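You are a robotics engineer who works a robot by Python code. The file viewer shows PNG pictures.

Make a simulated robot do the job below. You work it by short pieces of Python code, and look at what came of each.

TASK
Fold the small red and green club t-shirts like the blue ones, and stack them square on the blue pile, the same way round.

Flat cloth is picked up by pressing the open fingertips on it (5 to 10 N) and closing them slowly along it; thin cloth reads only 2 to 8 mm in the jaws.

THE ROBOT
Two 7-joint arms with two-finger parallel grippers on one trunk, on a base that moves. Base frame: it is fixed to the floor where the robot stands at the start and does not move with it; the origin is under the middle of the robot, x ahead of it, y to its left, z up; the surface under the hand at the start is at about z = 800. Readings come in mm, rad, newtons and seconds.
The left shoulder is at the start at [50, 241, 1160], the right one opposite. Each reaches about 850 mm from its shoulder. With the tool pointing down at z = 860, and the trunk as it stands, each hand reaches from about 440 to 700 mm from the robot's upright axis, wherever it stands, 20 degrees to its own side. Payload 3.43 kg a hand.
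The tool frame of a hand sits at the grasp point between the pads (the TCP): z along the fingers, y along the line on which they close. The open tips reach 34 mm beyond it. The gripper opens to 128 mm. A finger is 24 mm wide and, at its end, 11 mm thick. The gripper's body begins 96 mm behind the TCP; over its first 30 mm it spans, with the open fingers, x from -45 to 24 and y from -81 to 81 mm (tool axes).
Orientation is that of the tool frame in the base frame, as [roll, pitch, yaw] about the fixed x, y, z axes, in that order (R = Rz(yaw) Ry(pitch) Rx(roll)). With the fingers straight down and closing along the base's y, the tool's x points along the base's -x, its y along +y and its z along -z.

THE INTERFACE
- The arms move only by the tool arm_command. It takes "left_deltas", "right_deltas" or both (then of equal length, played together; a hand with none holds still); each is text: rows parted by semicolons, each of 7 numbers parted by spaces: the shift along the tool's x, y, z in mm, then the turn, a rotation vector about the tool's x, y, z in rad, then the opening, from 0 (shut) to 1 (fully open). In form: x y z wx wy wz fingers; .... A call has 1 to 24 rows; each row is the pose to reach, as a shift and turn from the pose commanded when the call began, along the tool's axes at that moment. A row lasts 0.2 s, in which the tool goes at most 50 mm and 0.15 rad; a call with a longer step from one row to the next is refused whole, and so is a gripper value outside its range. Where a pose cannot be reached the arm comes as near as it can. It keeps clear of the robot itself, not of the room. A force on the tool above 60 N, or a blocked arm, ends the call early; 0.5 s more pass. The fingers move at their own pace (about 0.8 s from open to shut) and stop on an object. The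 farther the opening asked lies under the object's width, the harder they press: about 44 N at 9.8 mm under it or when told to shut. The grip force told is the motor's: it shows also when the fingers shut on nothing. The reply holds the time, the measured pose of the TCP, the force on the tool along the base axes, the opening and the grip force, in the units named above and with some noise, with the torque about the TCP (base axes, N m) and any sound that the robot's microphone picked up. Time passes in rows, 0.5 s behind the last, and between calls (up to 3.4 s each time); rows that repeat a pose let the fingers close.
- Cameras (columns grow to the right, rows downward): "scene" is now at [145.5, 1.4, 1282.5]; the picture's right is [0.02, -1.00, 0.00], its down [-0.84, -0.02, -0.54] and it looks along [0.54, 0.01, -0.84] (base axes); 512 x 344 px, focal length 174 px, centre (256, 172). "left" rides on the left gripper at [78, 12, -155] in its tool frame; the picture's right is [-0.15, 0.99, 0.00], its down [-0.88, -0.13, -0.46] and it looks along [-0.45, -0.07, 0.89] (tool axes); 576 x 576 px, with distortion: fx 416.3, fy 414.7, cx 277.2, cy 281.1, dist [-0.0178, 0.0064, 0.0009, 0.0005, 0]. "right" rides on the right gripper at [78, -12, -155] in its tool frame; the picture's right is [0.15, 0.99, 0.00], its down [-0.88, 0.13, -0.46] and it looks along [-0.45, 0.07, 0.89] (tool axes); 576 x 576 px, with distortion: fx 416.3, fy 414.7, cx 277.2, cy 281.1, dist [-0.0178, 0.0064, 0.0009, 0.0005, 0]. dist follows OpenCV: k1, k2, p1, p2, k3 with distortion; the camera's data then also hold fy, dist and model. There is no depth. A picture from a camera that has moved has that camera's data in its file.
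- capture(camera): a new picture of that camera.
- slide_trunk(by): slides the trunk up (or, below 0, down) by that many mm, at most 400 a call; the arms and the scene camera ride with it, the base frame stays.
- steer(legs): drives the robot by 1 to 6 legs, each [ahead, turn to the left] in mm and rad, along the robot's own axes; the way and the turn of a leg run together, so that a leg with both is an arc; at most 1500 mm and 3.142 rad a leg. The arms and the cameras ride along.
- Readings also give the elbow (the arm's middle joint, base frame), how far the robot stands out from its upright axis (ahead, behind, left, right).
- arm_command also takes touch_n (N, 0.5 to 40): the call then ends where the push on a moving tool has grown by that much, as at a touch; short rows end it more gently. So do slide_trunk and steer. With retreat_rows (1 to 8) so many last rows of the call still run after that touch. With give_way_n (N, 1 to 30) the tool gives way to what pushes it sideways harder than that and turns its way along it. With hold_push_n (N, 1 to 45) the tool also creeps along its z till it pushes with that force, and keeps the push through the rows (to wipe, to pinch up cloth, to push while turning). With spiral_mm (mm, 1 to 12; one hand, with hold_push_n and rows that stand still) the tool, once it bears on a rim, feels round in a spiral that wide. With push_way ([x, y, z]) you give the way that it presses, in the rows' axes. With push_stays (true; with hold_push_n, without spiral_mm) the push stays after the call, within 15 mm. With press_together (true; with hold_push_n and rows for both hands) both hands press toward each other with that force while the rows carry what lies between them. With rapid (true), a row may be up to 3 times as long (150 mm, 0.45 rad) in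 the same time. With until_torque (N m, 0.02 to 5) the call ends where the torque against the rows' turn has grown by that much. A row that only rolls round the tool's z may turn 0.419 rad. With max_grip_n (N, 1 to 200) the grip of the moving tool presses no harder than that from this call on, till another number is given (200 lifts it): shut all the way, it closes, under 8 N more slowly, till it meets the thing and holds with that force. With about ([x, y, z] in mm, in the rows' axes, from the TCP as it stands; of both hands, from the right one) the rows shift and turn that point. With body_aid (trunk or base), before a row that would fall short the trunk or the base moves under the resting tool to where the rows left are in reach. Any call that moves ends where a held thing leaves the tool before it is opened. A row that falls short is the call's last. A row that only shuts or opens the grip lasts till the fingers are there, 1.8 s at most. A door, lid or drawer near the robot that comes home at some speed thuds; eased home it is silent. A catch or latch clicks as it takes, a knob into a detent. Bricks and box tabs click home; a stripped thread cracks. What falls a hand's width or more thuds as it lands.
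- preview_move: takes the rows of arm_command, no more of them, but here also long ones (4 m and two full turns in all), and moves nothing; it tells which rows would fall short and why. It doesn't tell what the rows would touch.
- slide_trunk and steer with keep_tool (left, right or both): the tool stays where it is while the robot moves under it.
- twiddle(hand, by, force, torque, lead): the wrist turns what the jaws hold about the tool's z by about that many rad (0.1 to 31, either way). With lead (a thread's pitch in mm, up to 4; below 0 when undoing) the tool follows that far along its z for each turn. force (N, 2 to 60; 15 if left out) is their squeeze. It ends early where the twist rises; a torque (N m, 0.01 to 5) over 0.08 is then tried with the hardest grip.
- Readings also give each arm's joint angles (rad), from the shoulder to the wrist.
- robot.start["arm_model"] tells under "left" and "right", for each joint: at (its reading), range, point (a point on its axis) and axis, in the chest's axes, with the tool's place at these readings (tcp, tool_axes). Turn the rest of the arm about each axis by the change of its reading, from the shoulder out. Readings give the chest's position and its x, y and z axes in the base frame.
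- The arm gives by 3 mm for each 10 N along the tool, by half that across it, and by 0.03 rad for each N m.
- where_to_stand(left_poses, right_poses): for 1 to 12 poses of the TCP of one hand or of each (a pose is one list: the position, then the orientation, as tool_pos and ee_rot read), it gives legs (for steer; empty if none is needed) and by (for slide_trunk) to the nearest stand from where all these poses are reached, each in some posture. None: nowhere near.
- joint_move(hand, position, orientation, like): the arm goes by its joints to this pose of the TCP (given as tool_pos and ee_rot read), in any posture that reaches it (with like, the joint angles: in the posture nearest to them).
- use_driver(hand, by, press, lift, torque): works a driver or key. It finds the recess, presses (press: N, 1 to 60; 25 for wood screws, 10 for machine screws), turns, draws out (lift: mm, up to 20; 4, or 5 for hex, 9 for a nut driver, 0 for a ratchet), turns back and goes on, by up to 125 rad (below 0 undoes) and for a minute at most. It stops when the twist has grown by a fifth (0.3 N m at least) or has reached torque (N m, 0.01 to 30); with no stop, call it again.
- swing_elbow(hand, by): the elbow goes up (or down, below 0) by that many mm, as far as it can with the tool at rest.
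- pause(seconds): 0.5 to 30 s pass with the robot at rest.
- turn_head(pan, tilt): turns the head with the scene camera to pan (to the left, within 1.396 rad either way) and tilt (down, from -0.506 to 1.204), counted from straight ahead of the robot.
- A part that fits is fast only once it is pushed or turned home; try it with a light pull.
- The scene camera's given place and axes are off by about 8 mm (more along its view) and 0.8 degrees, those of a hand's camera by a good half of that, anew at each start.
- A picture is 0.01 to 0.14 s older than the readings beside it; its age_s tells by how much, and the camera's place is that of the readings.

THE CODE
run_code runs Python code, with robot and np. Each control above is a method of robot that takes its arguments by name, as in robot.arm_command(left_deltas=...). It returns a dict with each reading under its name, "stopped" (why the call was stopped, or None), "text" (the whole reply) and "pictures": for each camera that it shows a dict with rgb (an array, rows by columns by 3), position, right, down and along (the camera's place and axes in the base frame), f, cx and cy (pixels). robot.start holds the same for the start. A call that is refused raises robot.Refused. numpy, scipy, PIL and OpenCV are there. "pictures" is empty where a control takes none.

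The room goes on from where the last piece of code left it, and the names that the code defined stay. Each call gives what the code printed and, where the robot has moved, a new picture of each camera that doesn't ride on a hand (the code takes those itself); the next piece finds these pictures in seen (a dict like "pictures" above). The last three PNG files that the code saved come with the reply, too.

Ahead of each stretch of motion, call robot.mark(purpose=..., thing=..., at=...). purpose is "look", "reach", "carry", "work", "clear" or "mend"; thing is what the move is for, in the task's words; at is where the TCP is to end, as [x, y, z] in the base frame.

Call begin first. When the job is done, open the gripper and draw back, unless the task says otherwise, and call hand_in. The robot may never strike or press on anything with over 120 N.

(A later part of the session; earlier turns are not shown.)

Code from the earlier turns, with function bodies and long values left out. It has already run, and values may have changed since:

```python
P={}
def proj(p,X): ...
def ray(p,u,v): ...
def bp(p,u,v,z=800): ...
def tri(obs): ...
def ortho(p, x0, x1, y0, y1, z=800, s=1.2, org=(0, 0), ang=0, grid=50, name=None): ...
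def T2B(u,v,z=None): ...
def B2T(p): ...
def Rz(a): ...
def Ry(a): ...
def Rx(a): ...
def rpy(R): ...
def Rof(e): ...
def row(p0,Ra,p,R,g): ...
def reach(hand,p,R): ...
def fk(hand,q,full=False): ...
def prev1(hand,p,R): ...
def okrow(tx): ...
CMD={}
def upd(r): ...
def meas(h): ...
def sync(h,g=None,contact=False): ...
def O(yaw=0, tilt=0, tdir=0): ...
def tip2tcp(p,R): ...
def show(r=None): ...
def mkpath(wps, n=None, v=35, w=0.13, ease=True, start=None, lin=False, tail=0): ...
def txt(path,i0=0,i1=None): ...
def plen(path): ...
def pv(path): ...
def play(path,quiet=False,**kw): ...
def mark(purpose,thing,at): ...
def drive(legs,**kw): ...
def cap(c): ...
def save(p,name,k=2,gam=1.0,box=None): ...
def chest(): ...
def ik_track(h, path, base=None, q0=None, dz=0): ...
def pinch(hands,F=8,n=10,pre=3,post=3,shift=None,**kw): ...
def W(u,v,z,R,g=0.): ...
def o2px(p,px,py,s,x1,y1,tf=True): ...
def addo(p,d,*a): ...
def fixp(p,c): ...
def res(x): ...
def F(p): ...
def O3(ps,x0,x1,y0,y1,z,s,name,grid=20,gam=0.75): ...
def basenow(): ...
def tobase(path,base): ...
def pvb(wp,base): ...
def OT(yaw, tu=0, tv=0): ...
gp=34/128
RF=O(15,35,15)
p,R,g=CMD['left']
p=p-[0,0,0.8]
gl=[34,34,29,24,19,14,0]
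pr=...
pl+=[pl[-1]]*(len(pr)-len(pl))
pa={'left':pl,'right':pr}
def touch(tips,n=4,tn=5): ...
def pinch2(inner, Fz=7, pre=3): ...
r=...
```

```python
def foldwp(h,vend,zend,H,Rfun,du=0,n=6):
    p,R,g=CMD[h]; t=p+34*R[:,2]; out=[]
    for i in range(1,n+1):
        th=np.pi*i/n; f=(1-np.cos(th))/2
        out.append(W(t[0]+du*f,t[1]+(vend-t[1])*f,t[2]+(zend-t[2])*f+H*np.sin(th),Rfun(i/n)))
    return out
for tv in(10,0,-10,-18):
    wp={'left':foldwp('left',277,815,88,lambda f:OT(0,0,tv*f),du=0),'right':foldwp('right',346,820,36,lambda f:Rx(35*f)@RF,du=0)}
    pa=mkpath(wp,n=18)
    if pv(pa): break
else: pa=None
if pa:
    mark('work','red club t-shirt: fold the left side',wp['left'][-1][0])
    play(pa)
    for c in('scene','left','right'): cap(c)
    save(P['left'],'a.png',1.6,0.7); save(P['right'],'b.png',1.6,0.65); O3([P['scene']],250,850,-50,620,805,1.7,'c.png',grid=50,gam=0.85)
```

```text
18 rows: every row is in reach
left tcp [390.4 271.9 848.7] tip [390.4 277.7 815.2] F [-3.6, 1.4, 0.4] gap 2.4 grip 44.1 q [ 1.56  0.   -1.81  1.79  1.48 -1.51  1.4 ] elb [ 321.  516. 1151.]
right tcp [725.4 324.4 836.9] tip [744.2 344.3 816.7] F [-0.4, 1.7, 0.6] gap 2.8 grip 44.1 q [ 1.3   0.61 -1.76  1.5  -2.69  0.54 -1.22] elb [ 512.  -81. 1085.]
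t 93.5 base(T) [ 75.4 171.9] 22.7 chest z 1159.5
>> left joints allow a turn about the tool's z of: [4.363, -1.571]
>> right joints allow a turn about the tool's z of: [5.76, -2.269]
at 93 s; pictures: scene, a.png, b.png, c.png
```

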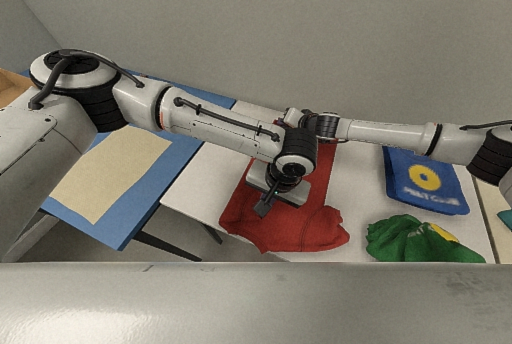

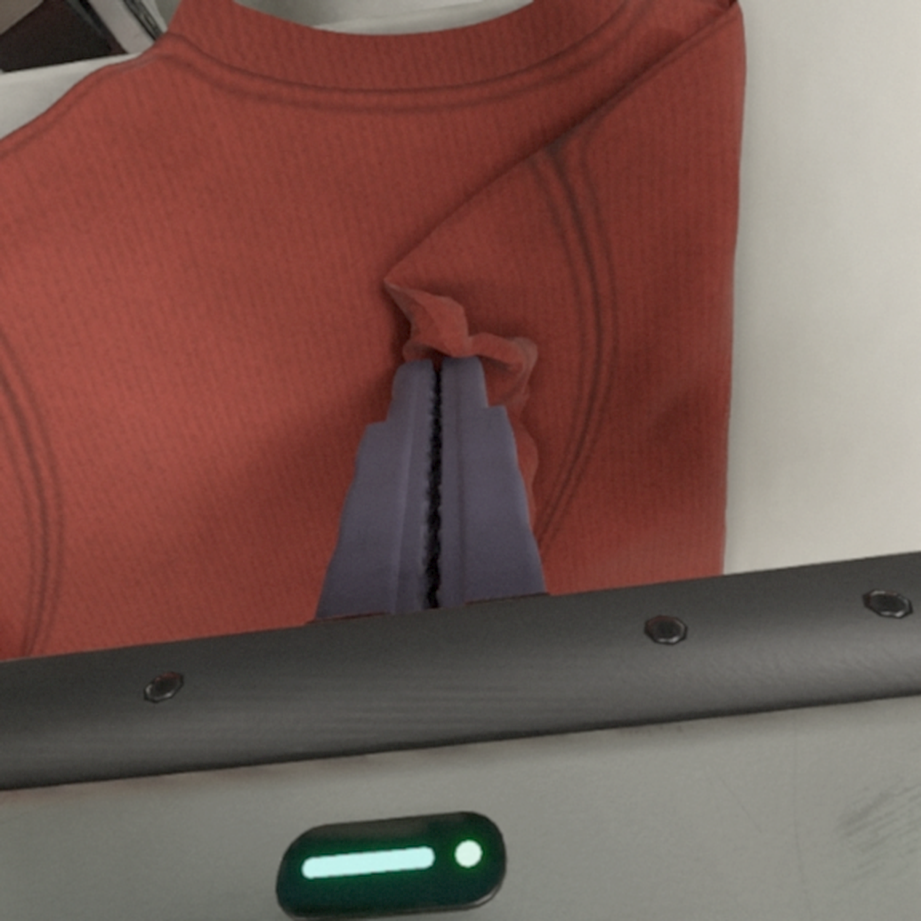

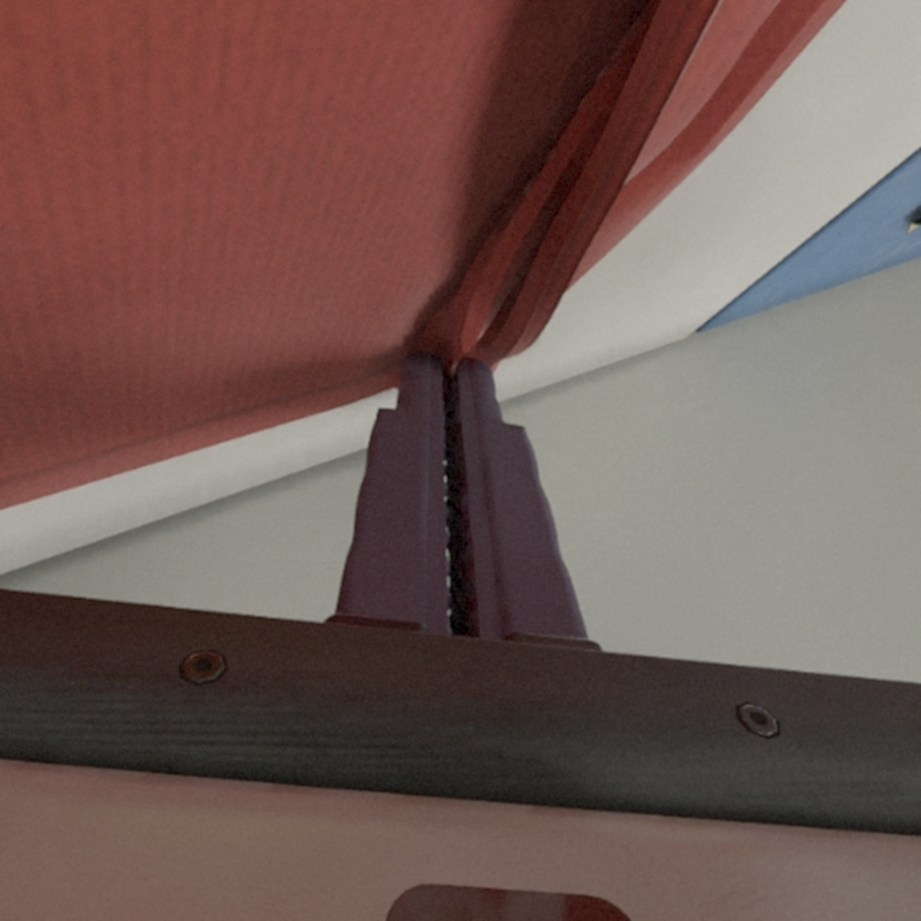

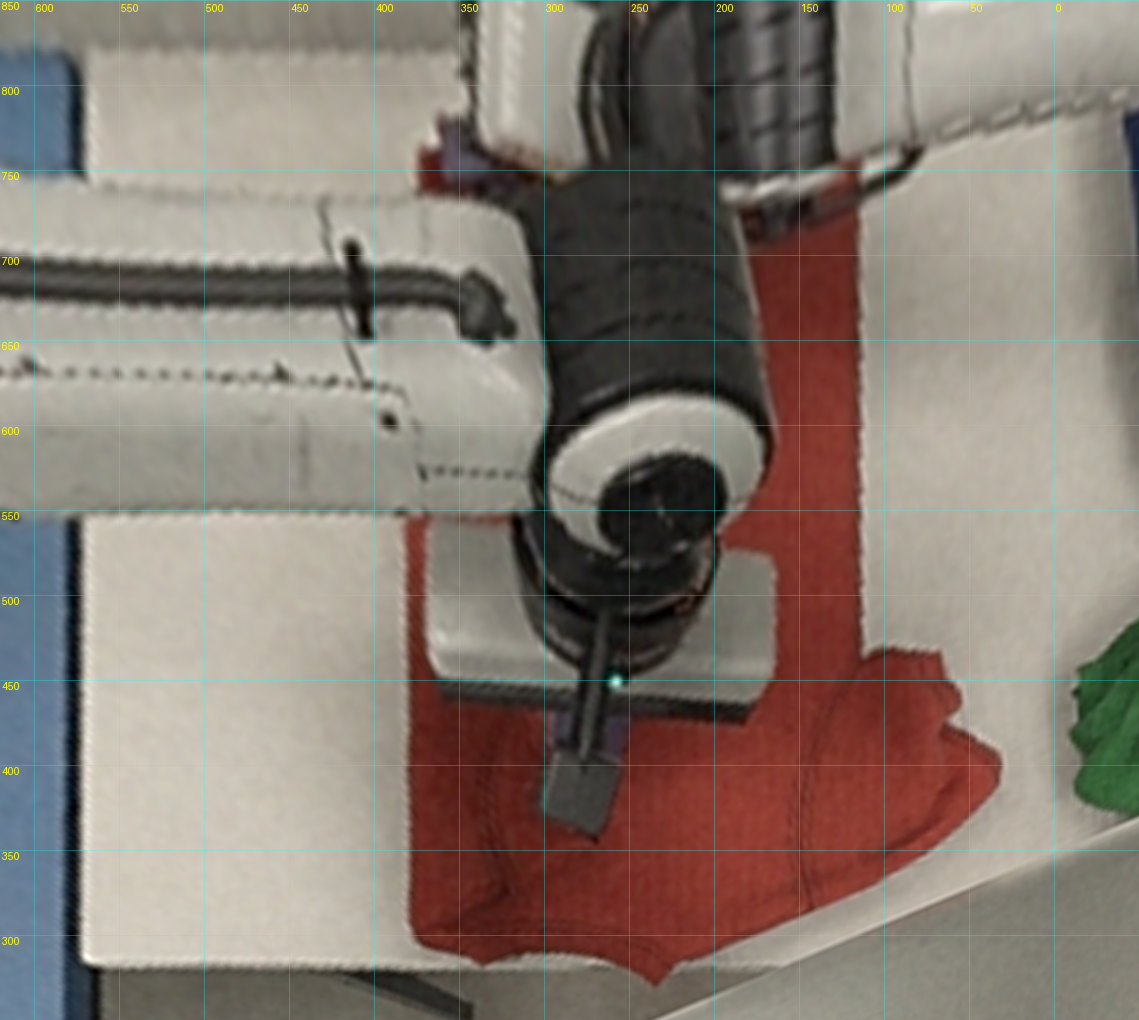

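```python
RL=CMD['left'][1]; RR=CMD['right'][1]; go=26/128
a={'left':[W(390,281,814,RL),W(390,285,813,RL)]+[W(390,284,814,RL,go),W(390,283,815,RL,go),W(390,281,816,RL,go)],
   'right':[W(745,351,820,RR),W(745,355,820,RR)]+[W(745,354,822,RR,go),W(745,352,824,RR,go),W(745,349,826,RR,go)]}
b=mkpath({'left':[W(390,255,838,RL,go),W(400,270,900,O(0),0.5),W(440,380,975,O(0),0.9)],
          'right':[W(742,322,848,RR,go),W(700,250,900,O(10,25,15),0.5),W(590,140,975,O(0),0.9)]},start={h:a[h][-1] for h in a},v=38)
pa={h:a[h]+b[h] for h in a}
if pv(pa):
    mark('clear','red club t-shirt',pa['left'][-1][0])
    play(pa)
    for c in('scene','left','right'): cap(c)
    O3([P['scene']],250,850,-50,620,805,1.7,'a.png',grid=50,gam=0.85)
    O3([P['left']],260,700,20,460,805,2.5,'b.png',grid=20,gam=0.7);O3([P['right']],400,840,20,460,805,2.5,'c.png',grid=20,gam=0.6)
```

```text
18 rows: every row is in reach
left tcp [ 440.   381.3 1009.2] tip [439.9 381.1 975.2] F [-2.0, 1.3, 0.4] gap 115.2 grip 0.1 q [ 1.72  0.39 -1.48  1.74  1.74 -1.69  0.97] elb [ 258.  617. 1206.]
right tcp [ 588.6  140.  1008. ] tip [588.5 139.9 974. ] F [0.9, 0.7, -1.0] gap 114.8 grip 0.2 q [ 1.95  0.82 -1.8   1.76 -1.31  1.57 -1.83] elb [ 492. -144. 1240.]
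t 97.6 base(T) [ 75.4 171.9] 22.7 chest z 1160.7
>> left joints allow a turn about the tool's z of: [3.84, -2.094]
>> right joints allow a turn about the tool's z of: [5.061, -1.222]
at 98 s; pictures: scene, a.png, b.png, c.png
```

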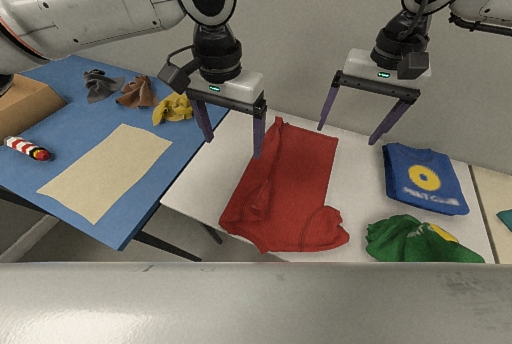

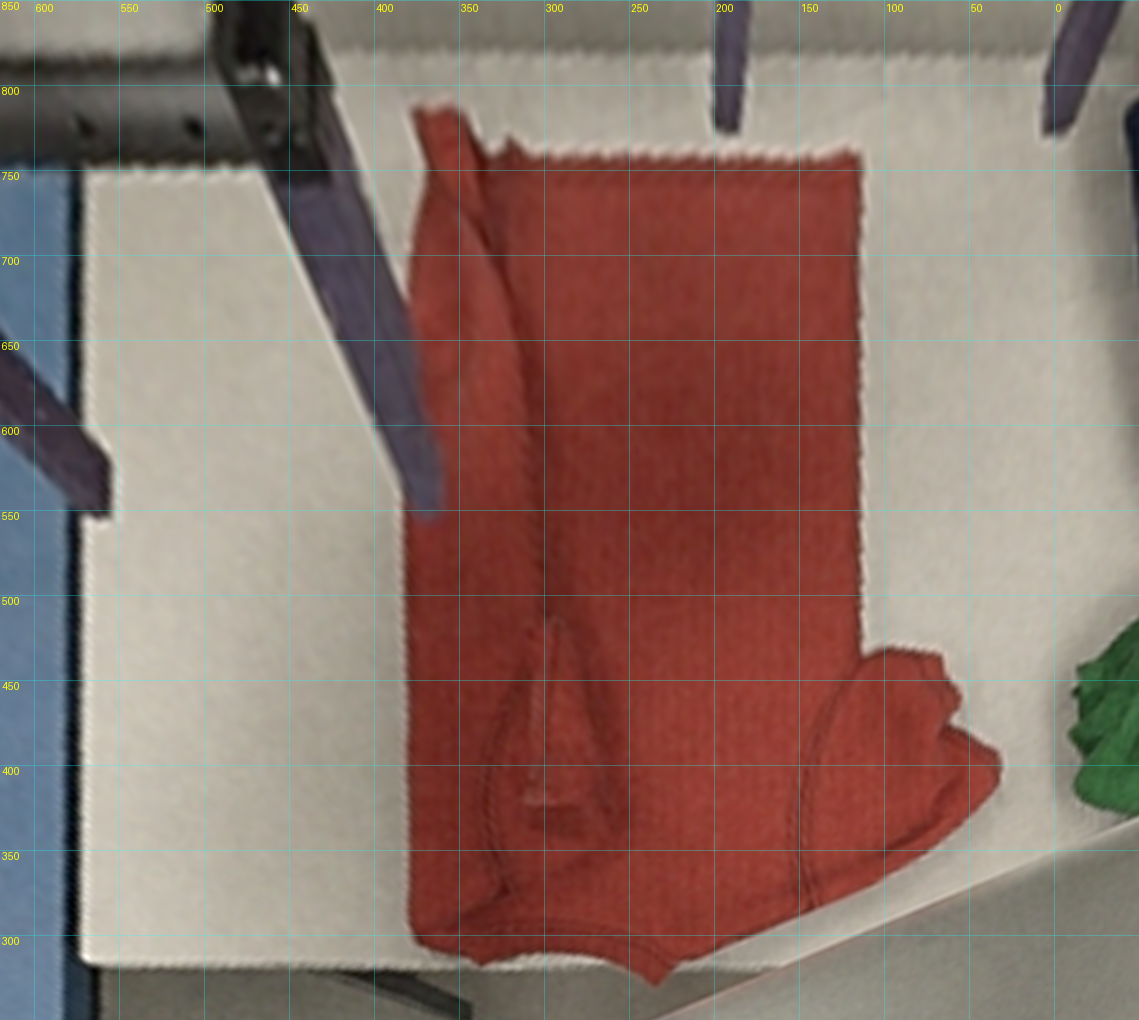

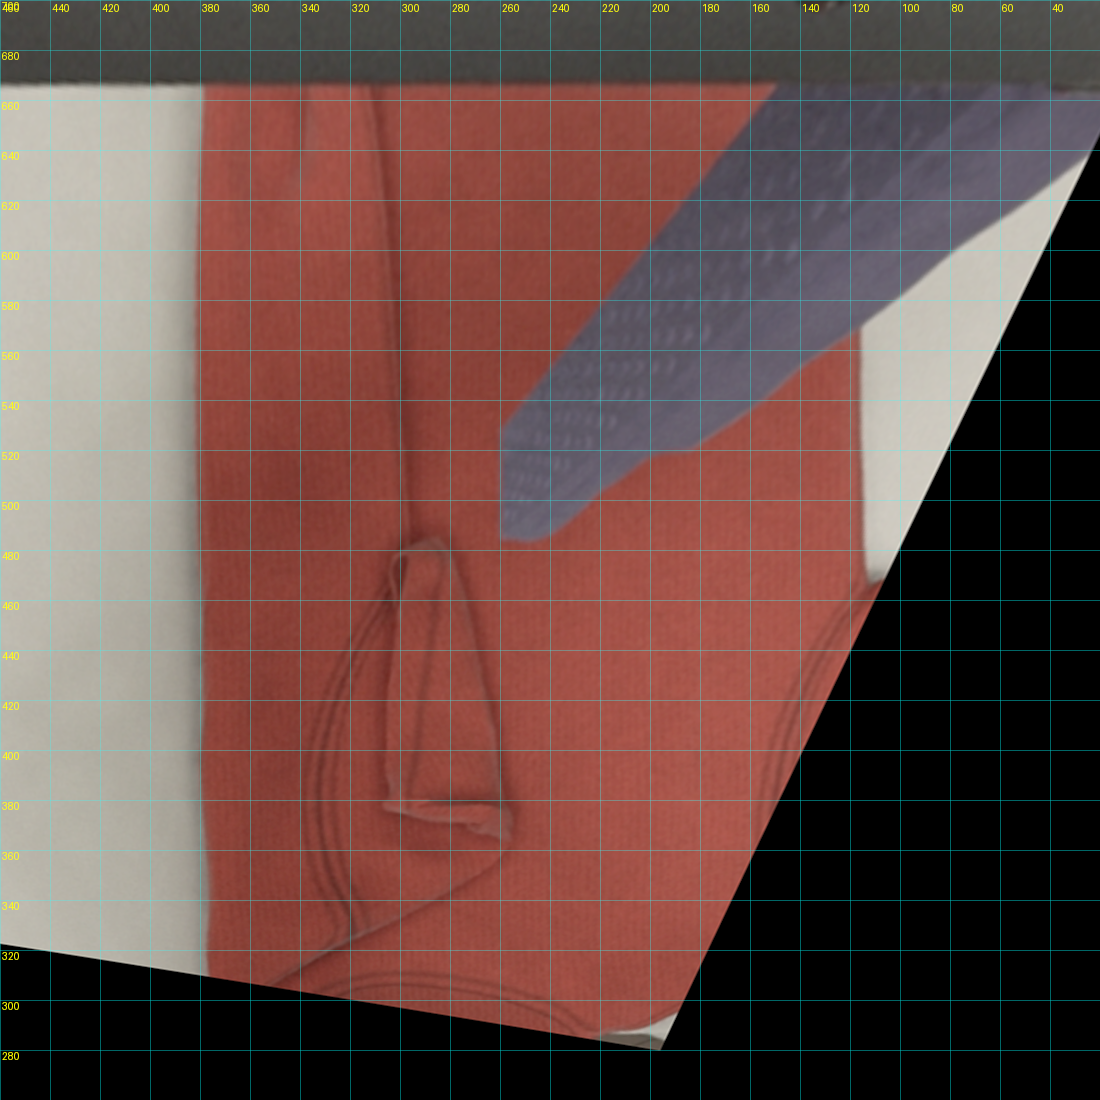

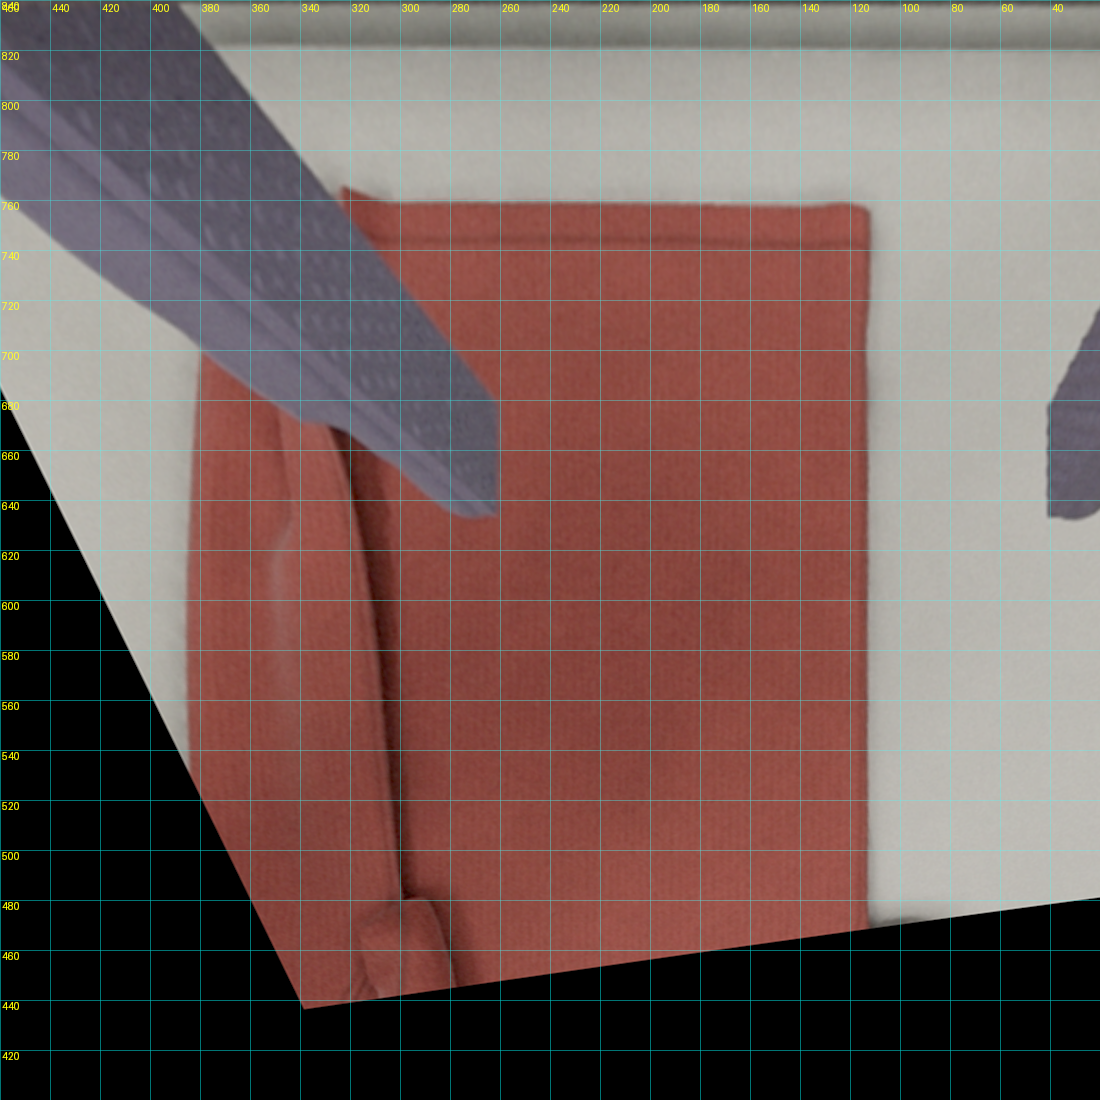

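```python
mark('reach','red club t-shirt, right sleeve and hem corner',[720,330,900])
drive([[0,-0.28]])
wp={'left':[W(600,360,940,O(-8,22,-8),0.5),W(705,345,880,O(-10,32,-10),0.5)],'right':[W(470,60,950,O(0),0.6),W(410,80,900,O(0),0.5)]}
pa=mkpath(wp,v=40)
if pv(pa):
    play(pa)
    for c in('scene','left','right'): cap(c)
    save(P['left'],'a.png',2,0.7); save(P['scene'],'b.png',7,0.8,box=(150,100,350,260)); O3([P['right']],280,520,-20,220,803,4,'c.png',grid=20,gam=0.6)
```

```text
left tcp [ 483.4  273.  1009. ] tip [483.2 272.8 975. ] F [-3.3, 0.6, -0.7] gap 115.2 grip 0.1 q [ 1.72  0.39 -1.48  1.74  1.74 -1.69  0.97] elb [ 373.  550. 1206.]
right tcp [5.6020e+02 4.0000e-01 1.0074e+03] tip [5.601e+02 3.000e-01 9.734e+02] F [0.5, 0.4, -0.5] gap 114.8 grip 0.0 q [ 1.97  0.81 -1.84  1.76 -1.3   1.56 -1.83] elb [ 389. -246. 1244.]
t 99.2 base(T) [ 71.2 173.1] 6.6 chest z 1160.4
9 rows: every row is in reach
left tcp [687.6 348.3 909.3] tip [705.4 345.2 880.5] F [-2.7, 3.4, 1.2] gap 64.2 grip 0.1 q [ 1.48  0.52 -1.6   1.5   1.1  -1.08  0.81] elb [ 355.  586. 1134.]
right tcp [409.8  79.7 933.8] tip [409.7  79.9 899.8] F [0.4, 0.2, 1.4] gap 63.6 grip 0.1 q [ 1.88  0.7  -1.86  2.27 -1.44  1.35 -1.5 ] elb [ 413. -215. 1231.]
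t 101.5 base(T) [ 71.2 173.1] 6.6 chest z 1159.5
>> left joints allow a turn about the tool's z of: [3.84, -3.142]
>> right joints allow a turn about the tool's z of: [4.538, -1.396]
at 101 s; pictures: scene, a.png, b.png, c.png
```

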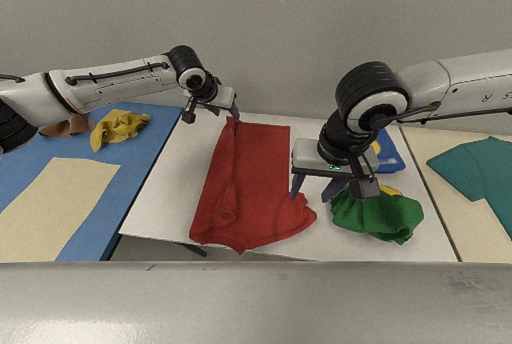

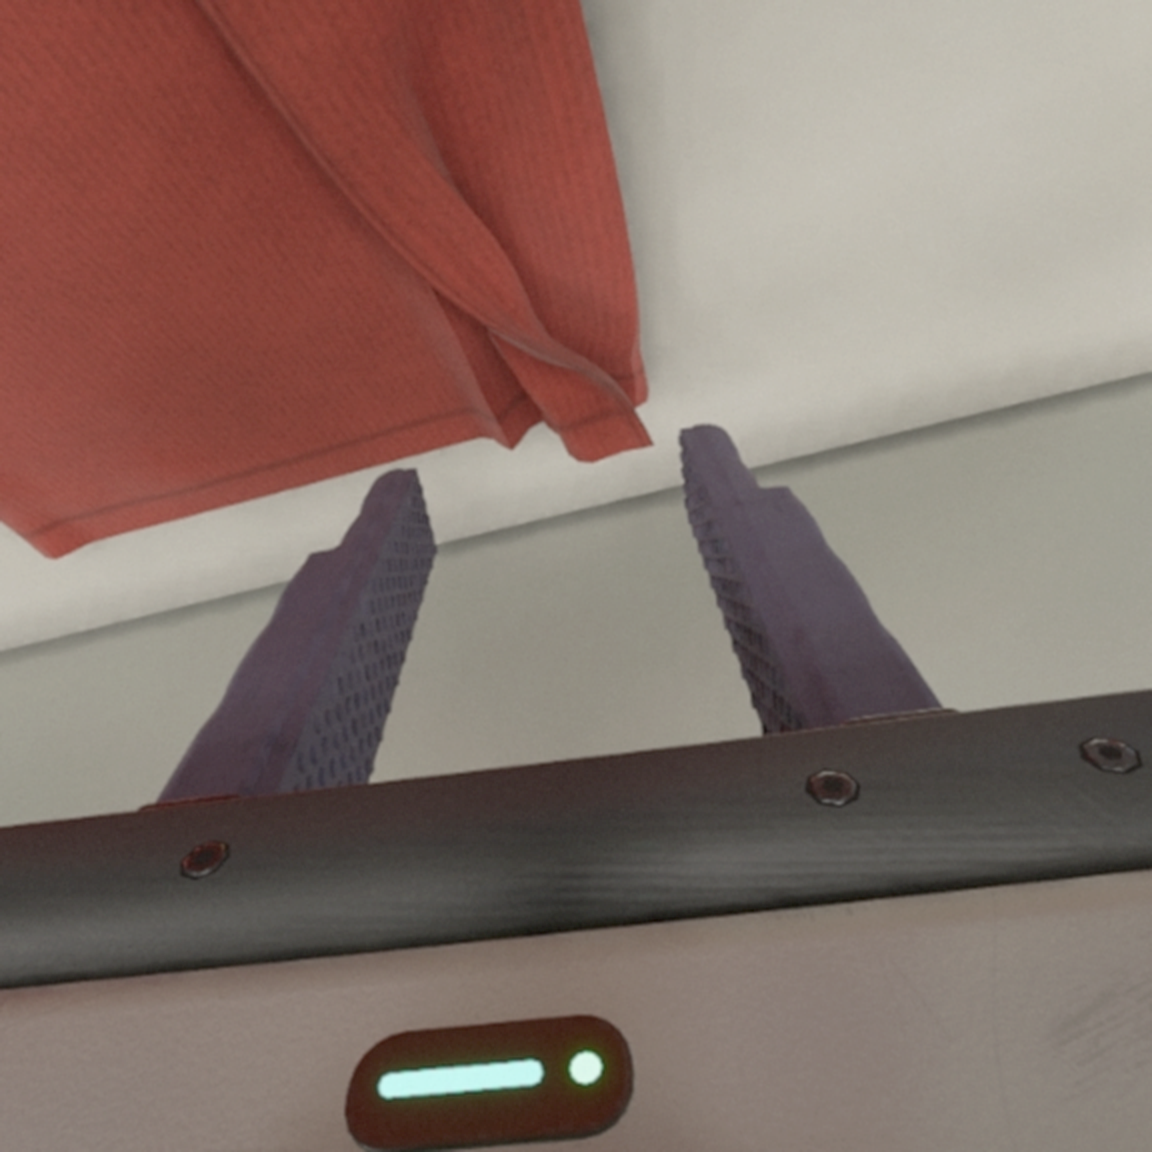

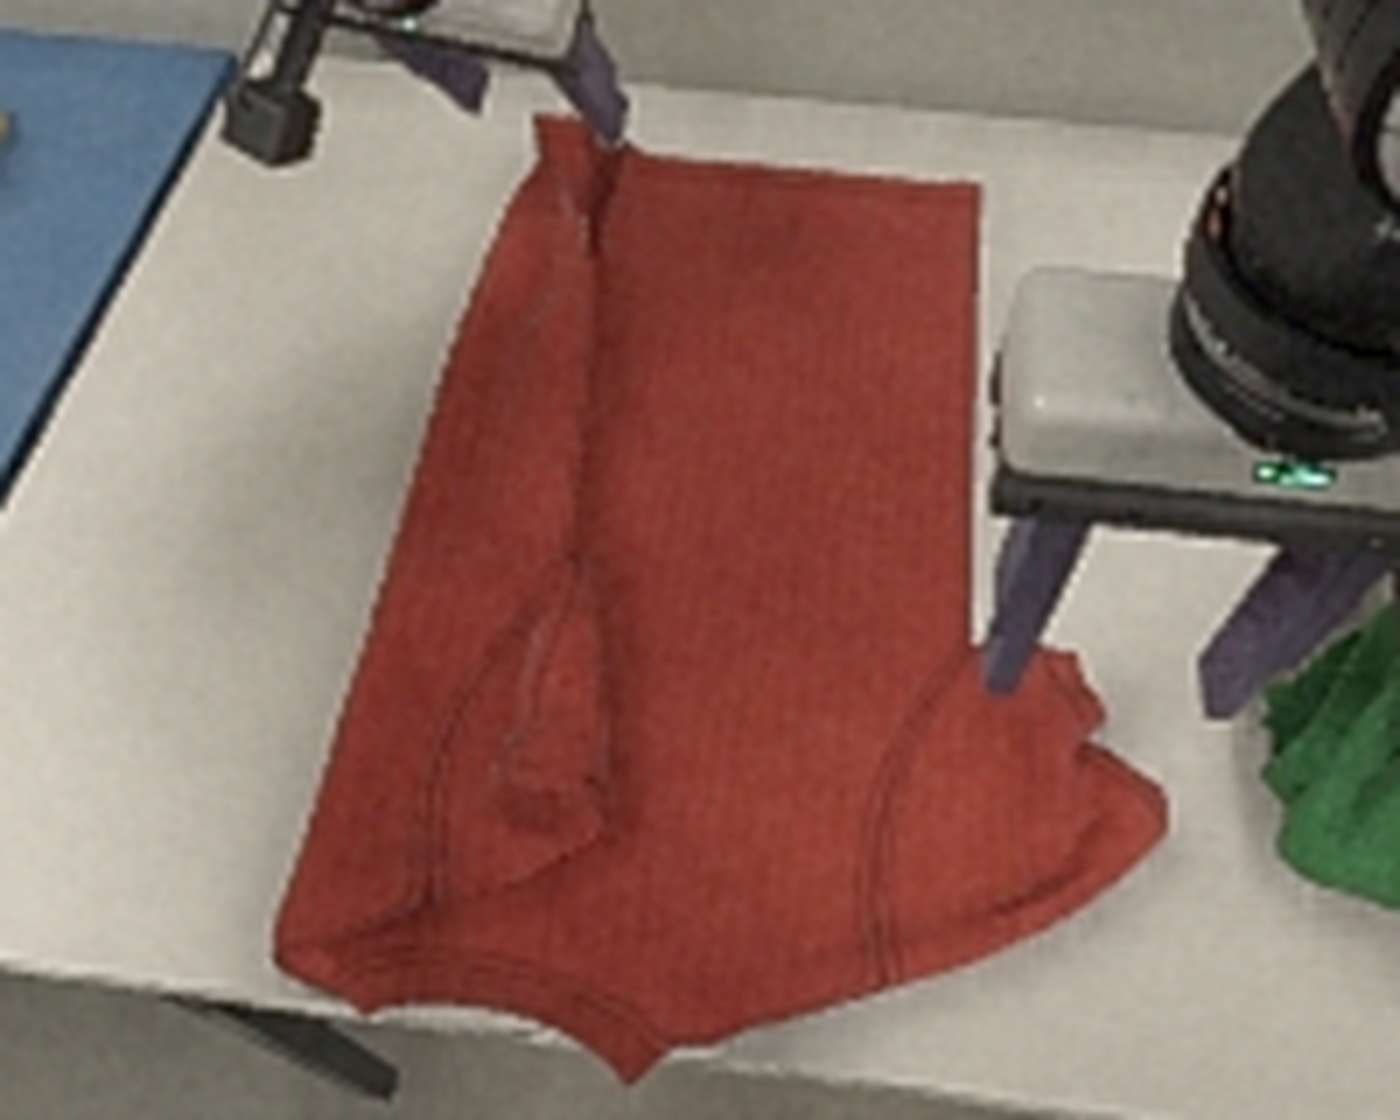

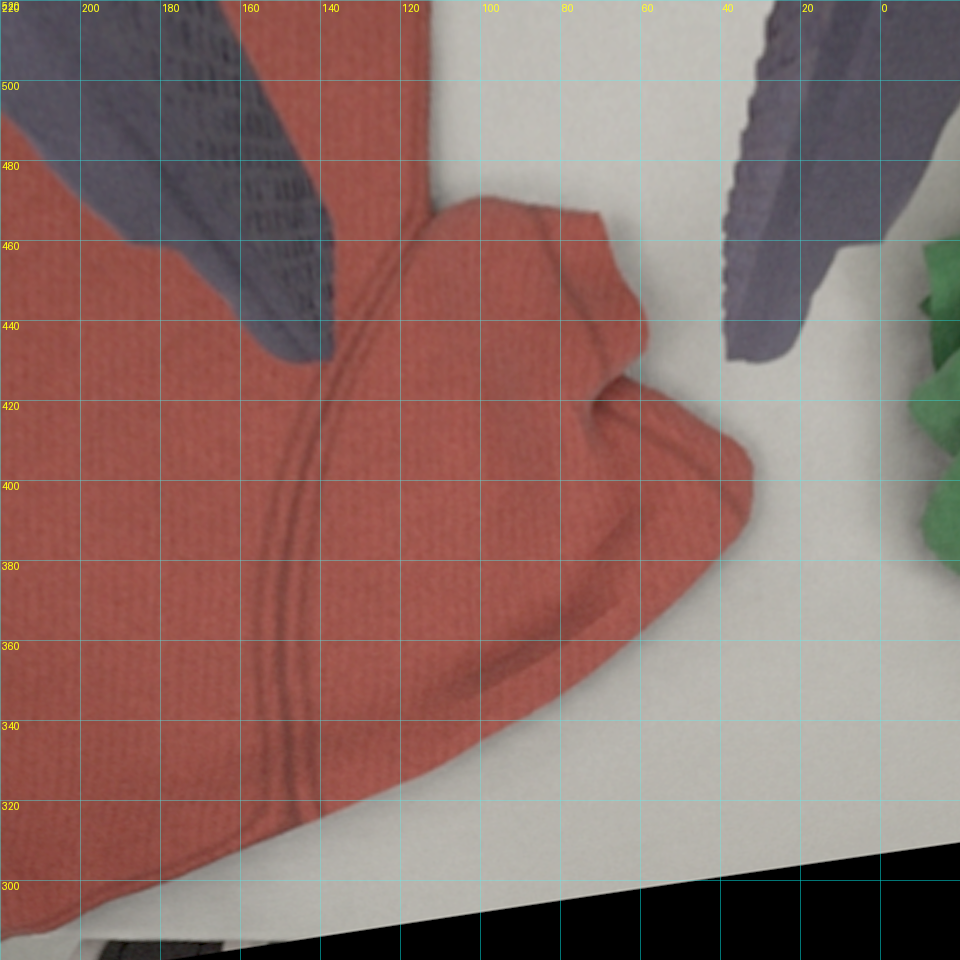

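```python
X,e=tri([(F(P['left']),652/2,445/2),(F(P['scene']),150+533/7,100+115/7)]); print(B2T(X).round(1),e)
LF=O(-12,38,-12)
RB=O(-10,34,-10)
a=mkpath({'left':[W(745,400,850,RB,gp),W(755,408,820,RB,gp)]},v=30)['left']
b=mkpath({'left':[W(755,370,818,RB,gp),W(755,318,816,RB,gp)]},start={'left':a[-1]},v=16,ease=False)['left']
c=mkpath({'left':[W(752,270,828,RB,gp),W(742,180,842,LF,gp),W(739,137,830,LF,gp)]},start={'left':b[-1]},v=30)['left']
L=a+b+c
Rr=mkpath({'right':[W(402,84,860,O(0),gp),W(398,82,826,O(0),gp)]},n=len(L))['right']
pa={'left':L,'right':Rr}
if pv(pa):
    play(pa)
    for c in('scene','left','right'): cap(c)
    save(P['scene'],'a.png',7,0.8,box=(150,100,350,260)); save(P['left'],'b.png',1.6,0.7); O3([P['left']],660,820,60,260,802,5,'c.png',grid=20,gam=0.7)
```

```text
[750.3 366.9 835.3] [array([-1. , -2.9]), array([-0. , -0.5])]
21 rows: every row is in reach
left tcp [718.4 141.5 856.7] tip [738.9 137.2 829.9] F [-1.5, 3.9, 3.4] gap 34.2 grip 0.1 q [ 1.36 -0.08 -1.66  1.01  0.87 -0.98  1.  ] elb [ 399.  409. 1095.]
right tcp [397.8  82.  859.6] tip [397.9  82.  825.6] F [0.6, 0.4, 1.2] gap 34.4 grip 0.1 q [ 1.74  0.64 -1.99  2.28 -1.68  1.24 -1.38] elb [ 429. -200. 1195.]
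t 106.0 base(T) [ 71.2 173.1] 6.6 chest z 1160.3
>> left joints allow a turn about the tool's z of: [4.189, -2.443]
>> right joints allow a turn about the tool's z of: [4.363, -1.571]
at 106 s; pictures: scene, a.png, b.png, c.png
```

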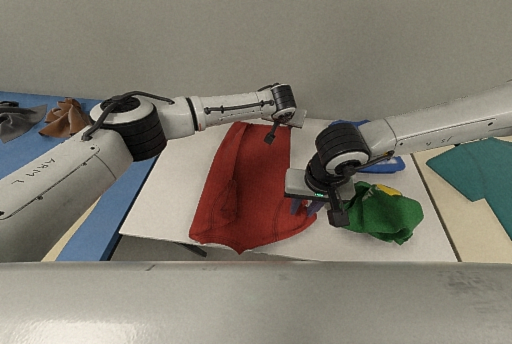

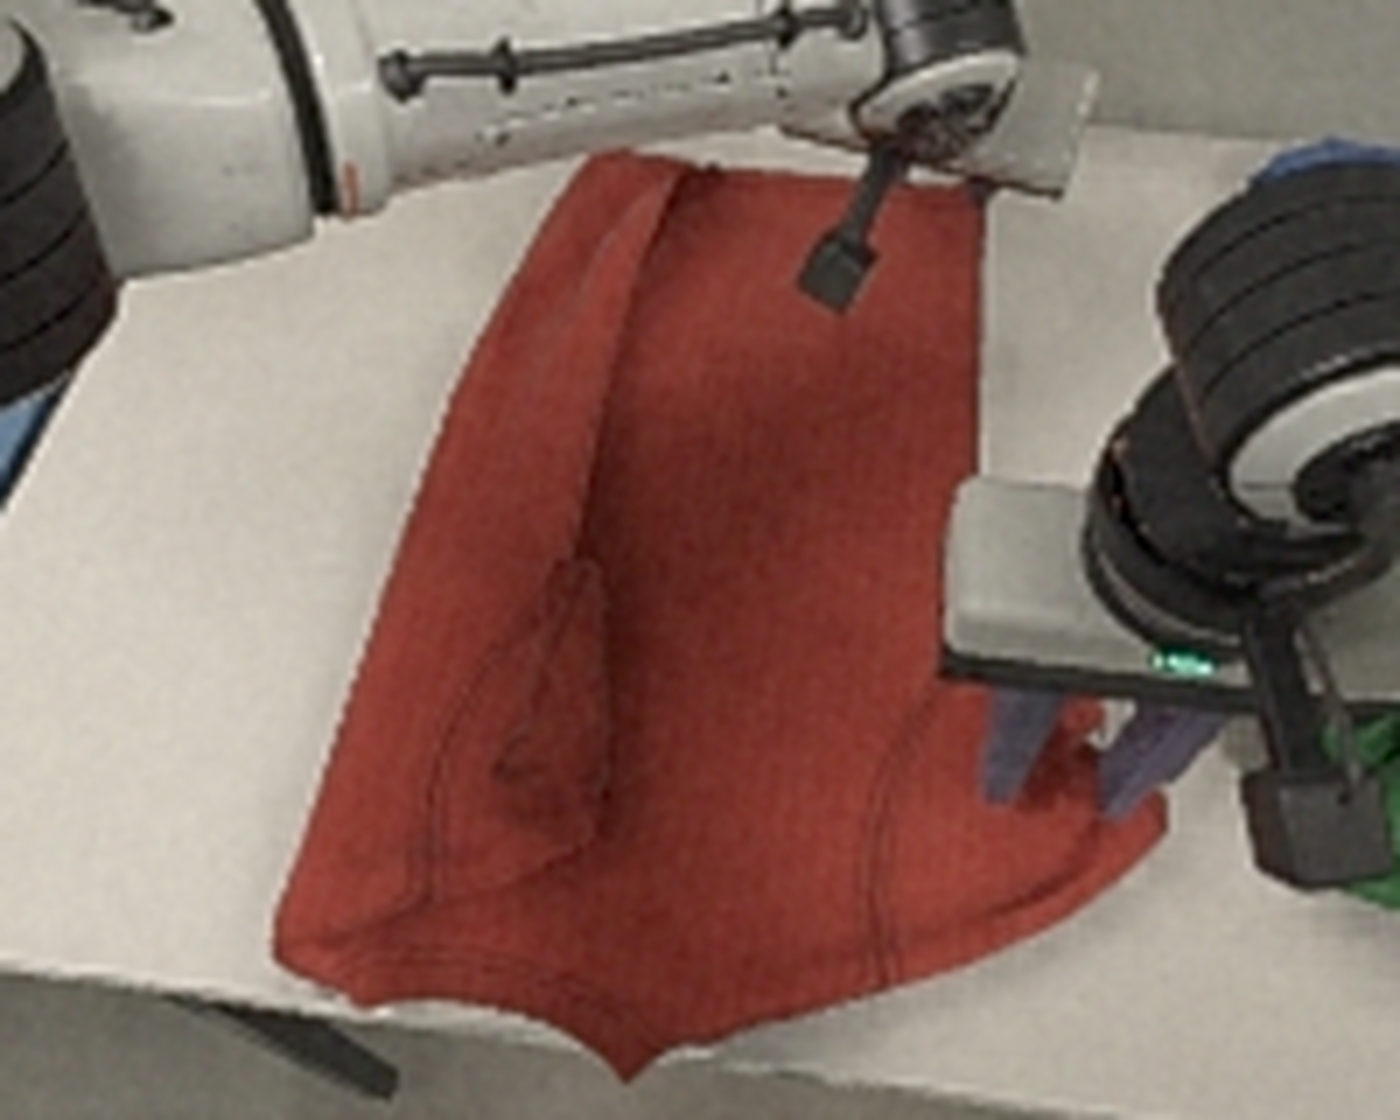

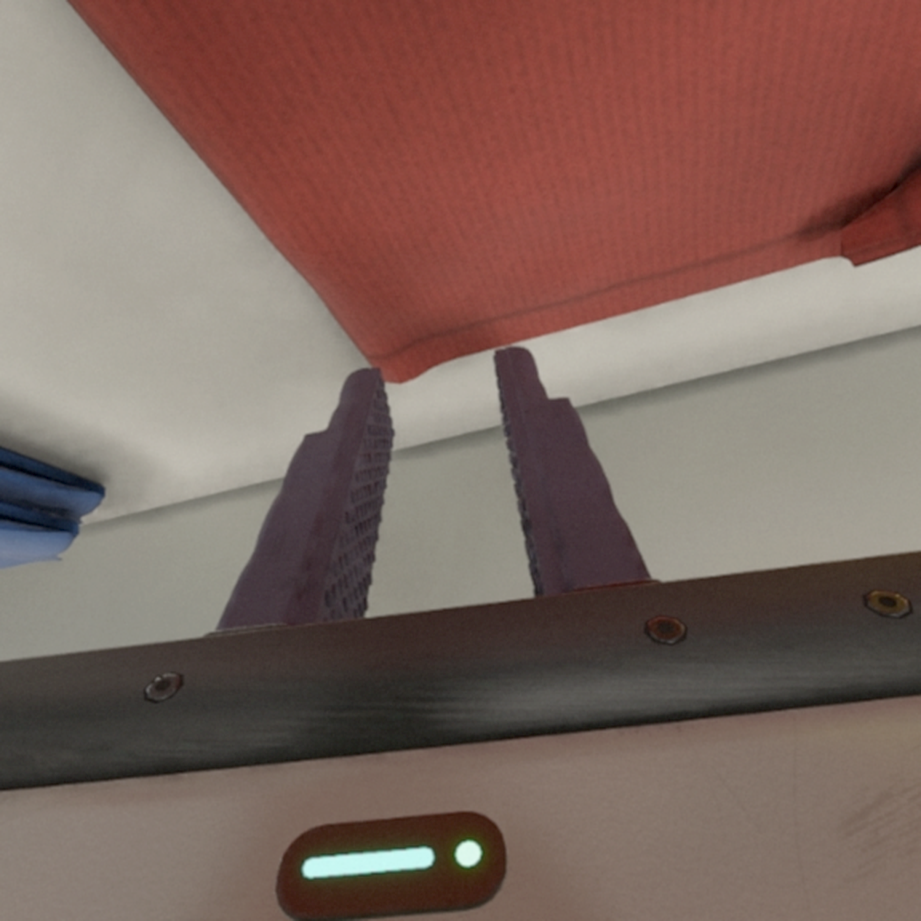

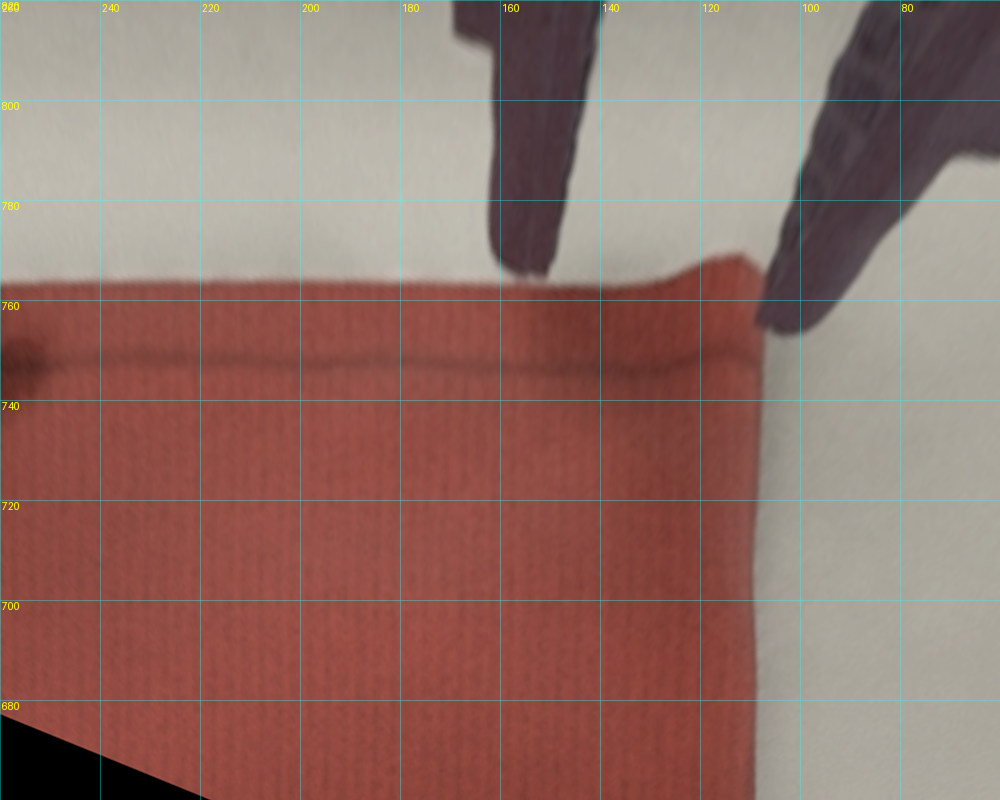

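```python
def pinch2(inner,Fz=7,pre=3,frac=1.0):
    path={}; pw=np.zeros(3)
    for h,d in inner.items():
        p,R,g=CMD[h]; g_=g*128; y=R[:,1]; sgn=0 if d is None else np.sign(y[:2]@np.array(d[:2],float))
        gl=[g_]*pre+list(np.linspace(g_,14,5)[1:])+[0]*5
        sh=[g_]+gl[:-1]
        path[h]=[(p+frac*sgn*y*(g_-max(b,4))/2+(R[:,0]*0.02*i),R,a/128) for i,(a,b) in enumerate(zip(gl,sh))]
        pw+=R.T@np.array([0,0,-1.])
    return play(path,hold_push_n=Fz,push_way=[float(a) for a in pw/np.linalg.norm(pw)])
g28=28/128
pa=mkpath({'left':[W(742,131,811,LF,g28)],'right':[W(398,82,806,O(0),gp)]},n=3,ease=False)
play(pa,quiet=True)
r=pinch2({'left':(0,1),'right':(0,1)},pre=5)
for c in('scene','left','right'): cap(c)
save(P['left'],'a.png',1.6,0.7); save(P['right'],'b.png',1.6,0.65);O3([P['scene']],250,850,-50,620,805,1.7,'c.png',grid=50,gam=0.85)
```

```text
left tcp [724.1 145.9 836.5] tip [744.7 141.4 809.9] F [-3.1, 4.2, 6.9] gap 1.8 grip 43.7 q [ 1.32 -0.09 -1.66  0.96  0.85 -0.93  0.98] elb [ 396.  405. 1082.]
right tcp [395.7  97.1 836.2] tip [395.9  96.9 802.2] F [-1.4, -1.5, 8.0] gap 3.4 grip 43.8 q [ 1.67  0.57 -2.01  2.24 -1.75  1.22 -1.34] elb [ 440. -179. 1179.]
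t 110.5 base(T) [ 71.2 173.2] 6.6 chest z 1160.3
>> left joints allow a turn about the tool's z of: [4.189, -2.443]
>> right joints allow a turn about the tool's z of: [4.363, -1.571]
at 111 s; pictures: scene, a.png, b.png, c.png
```

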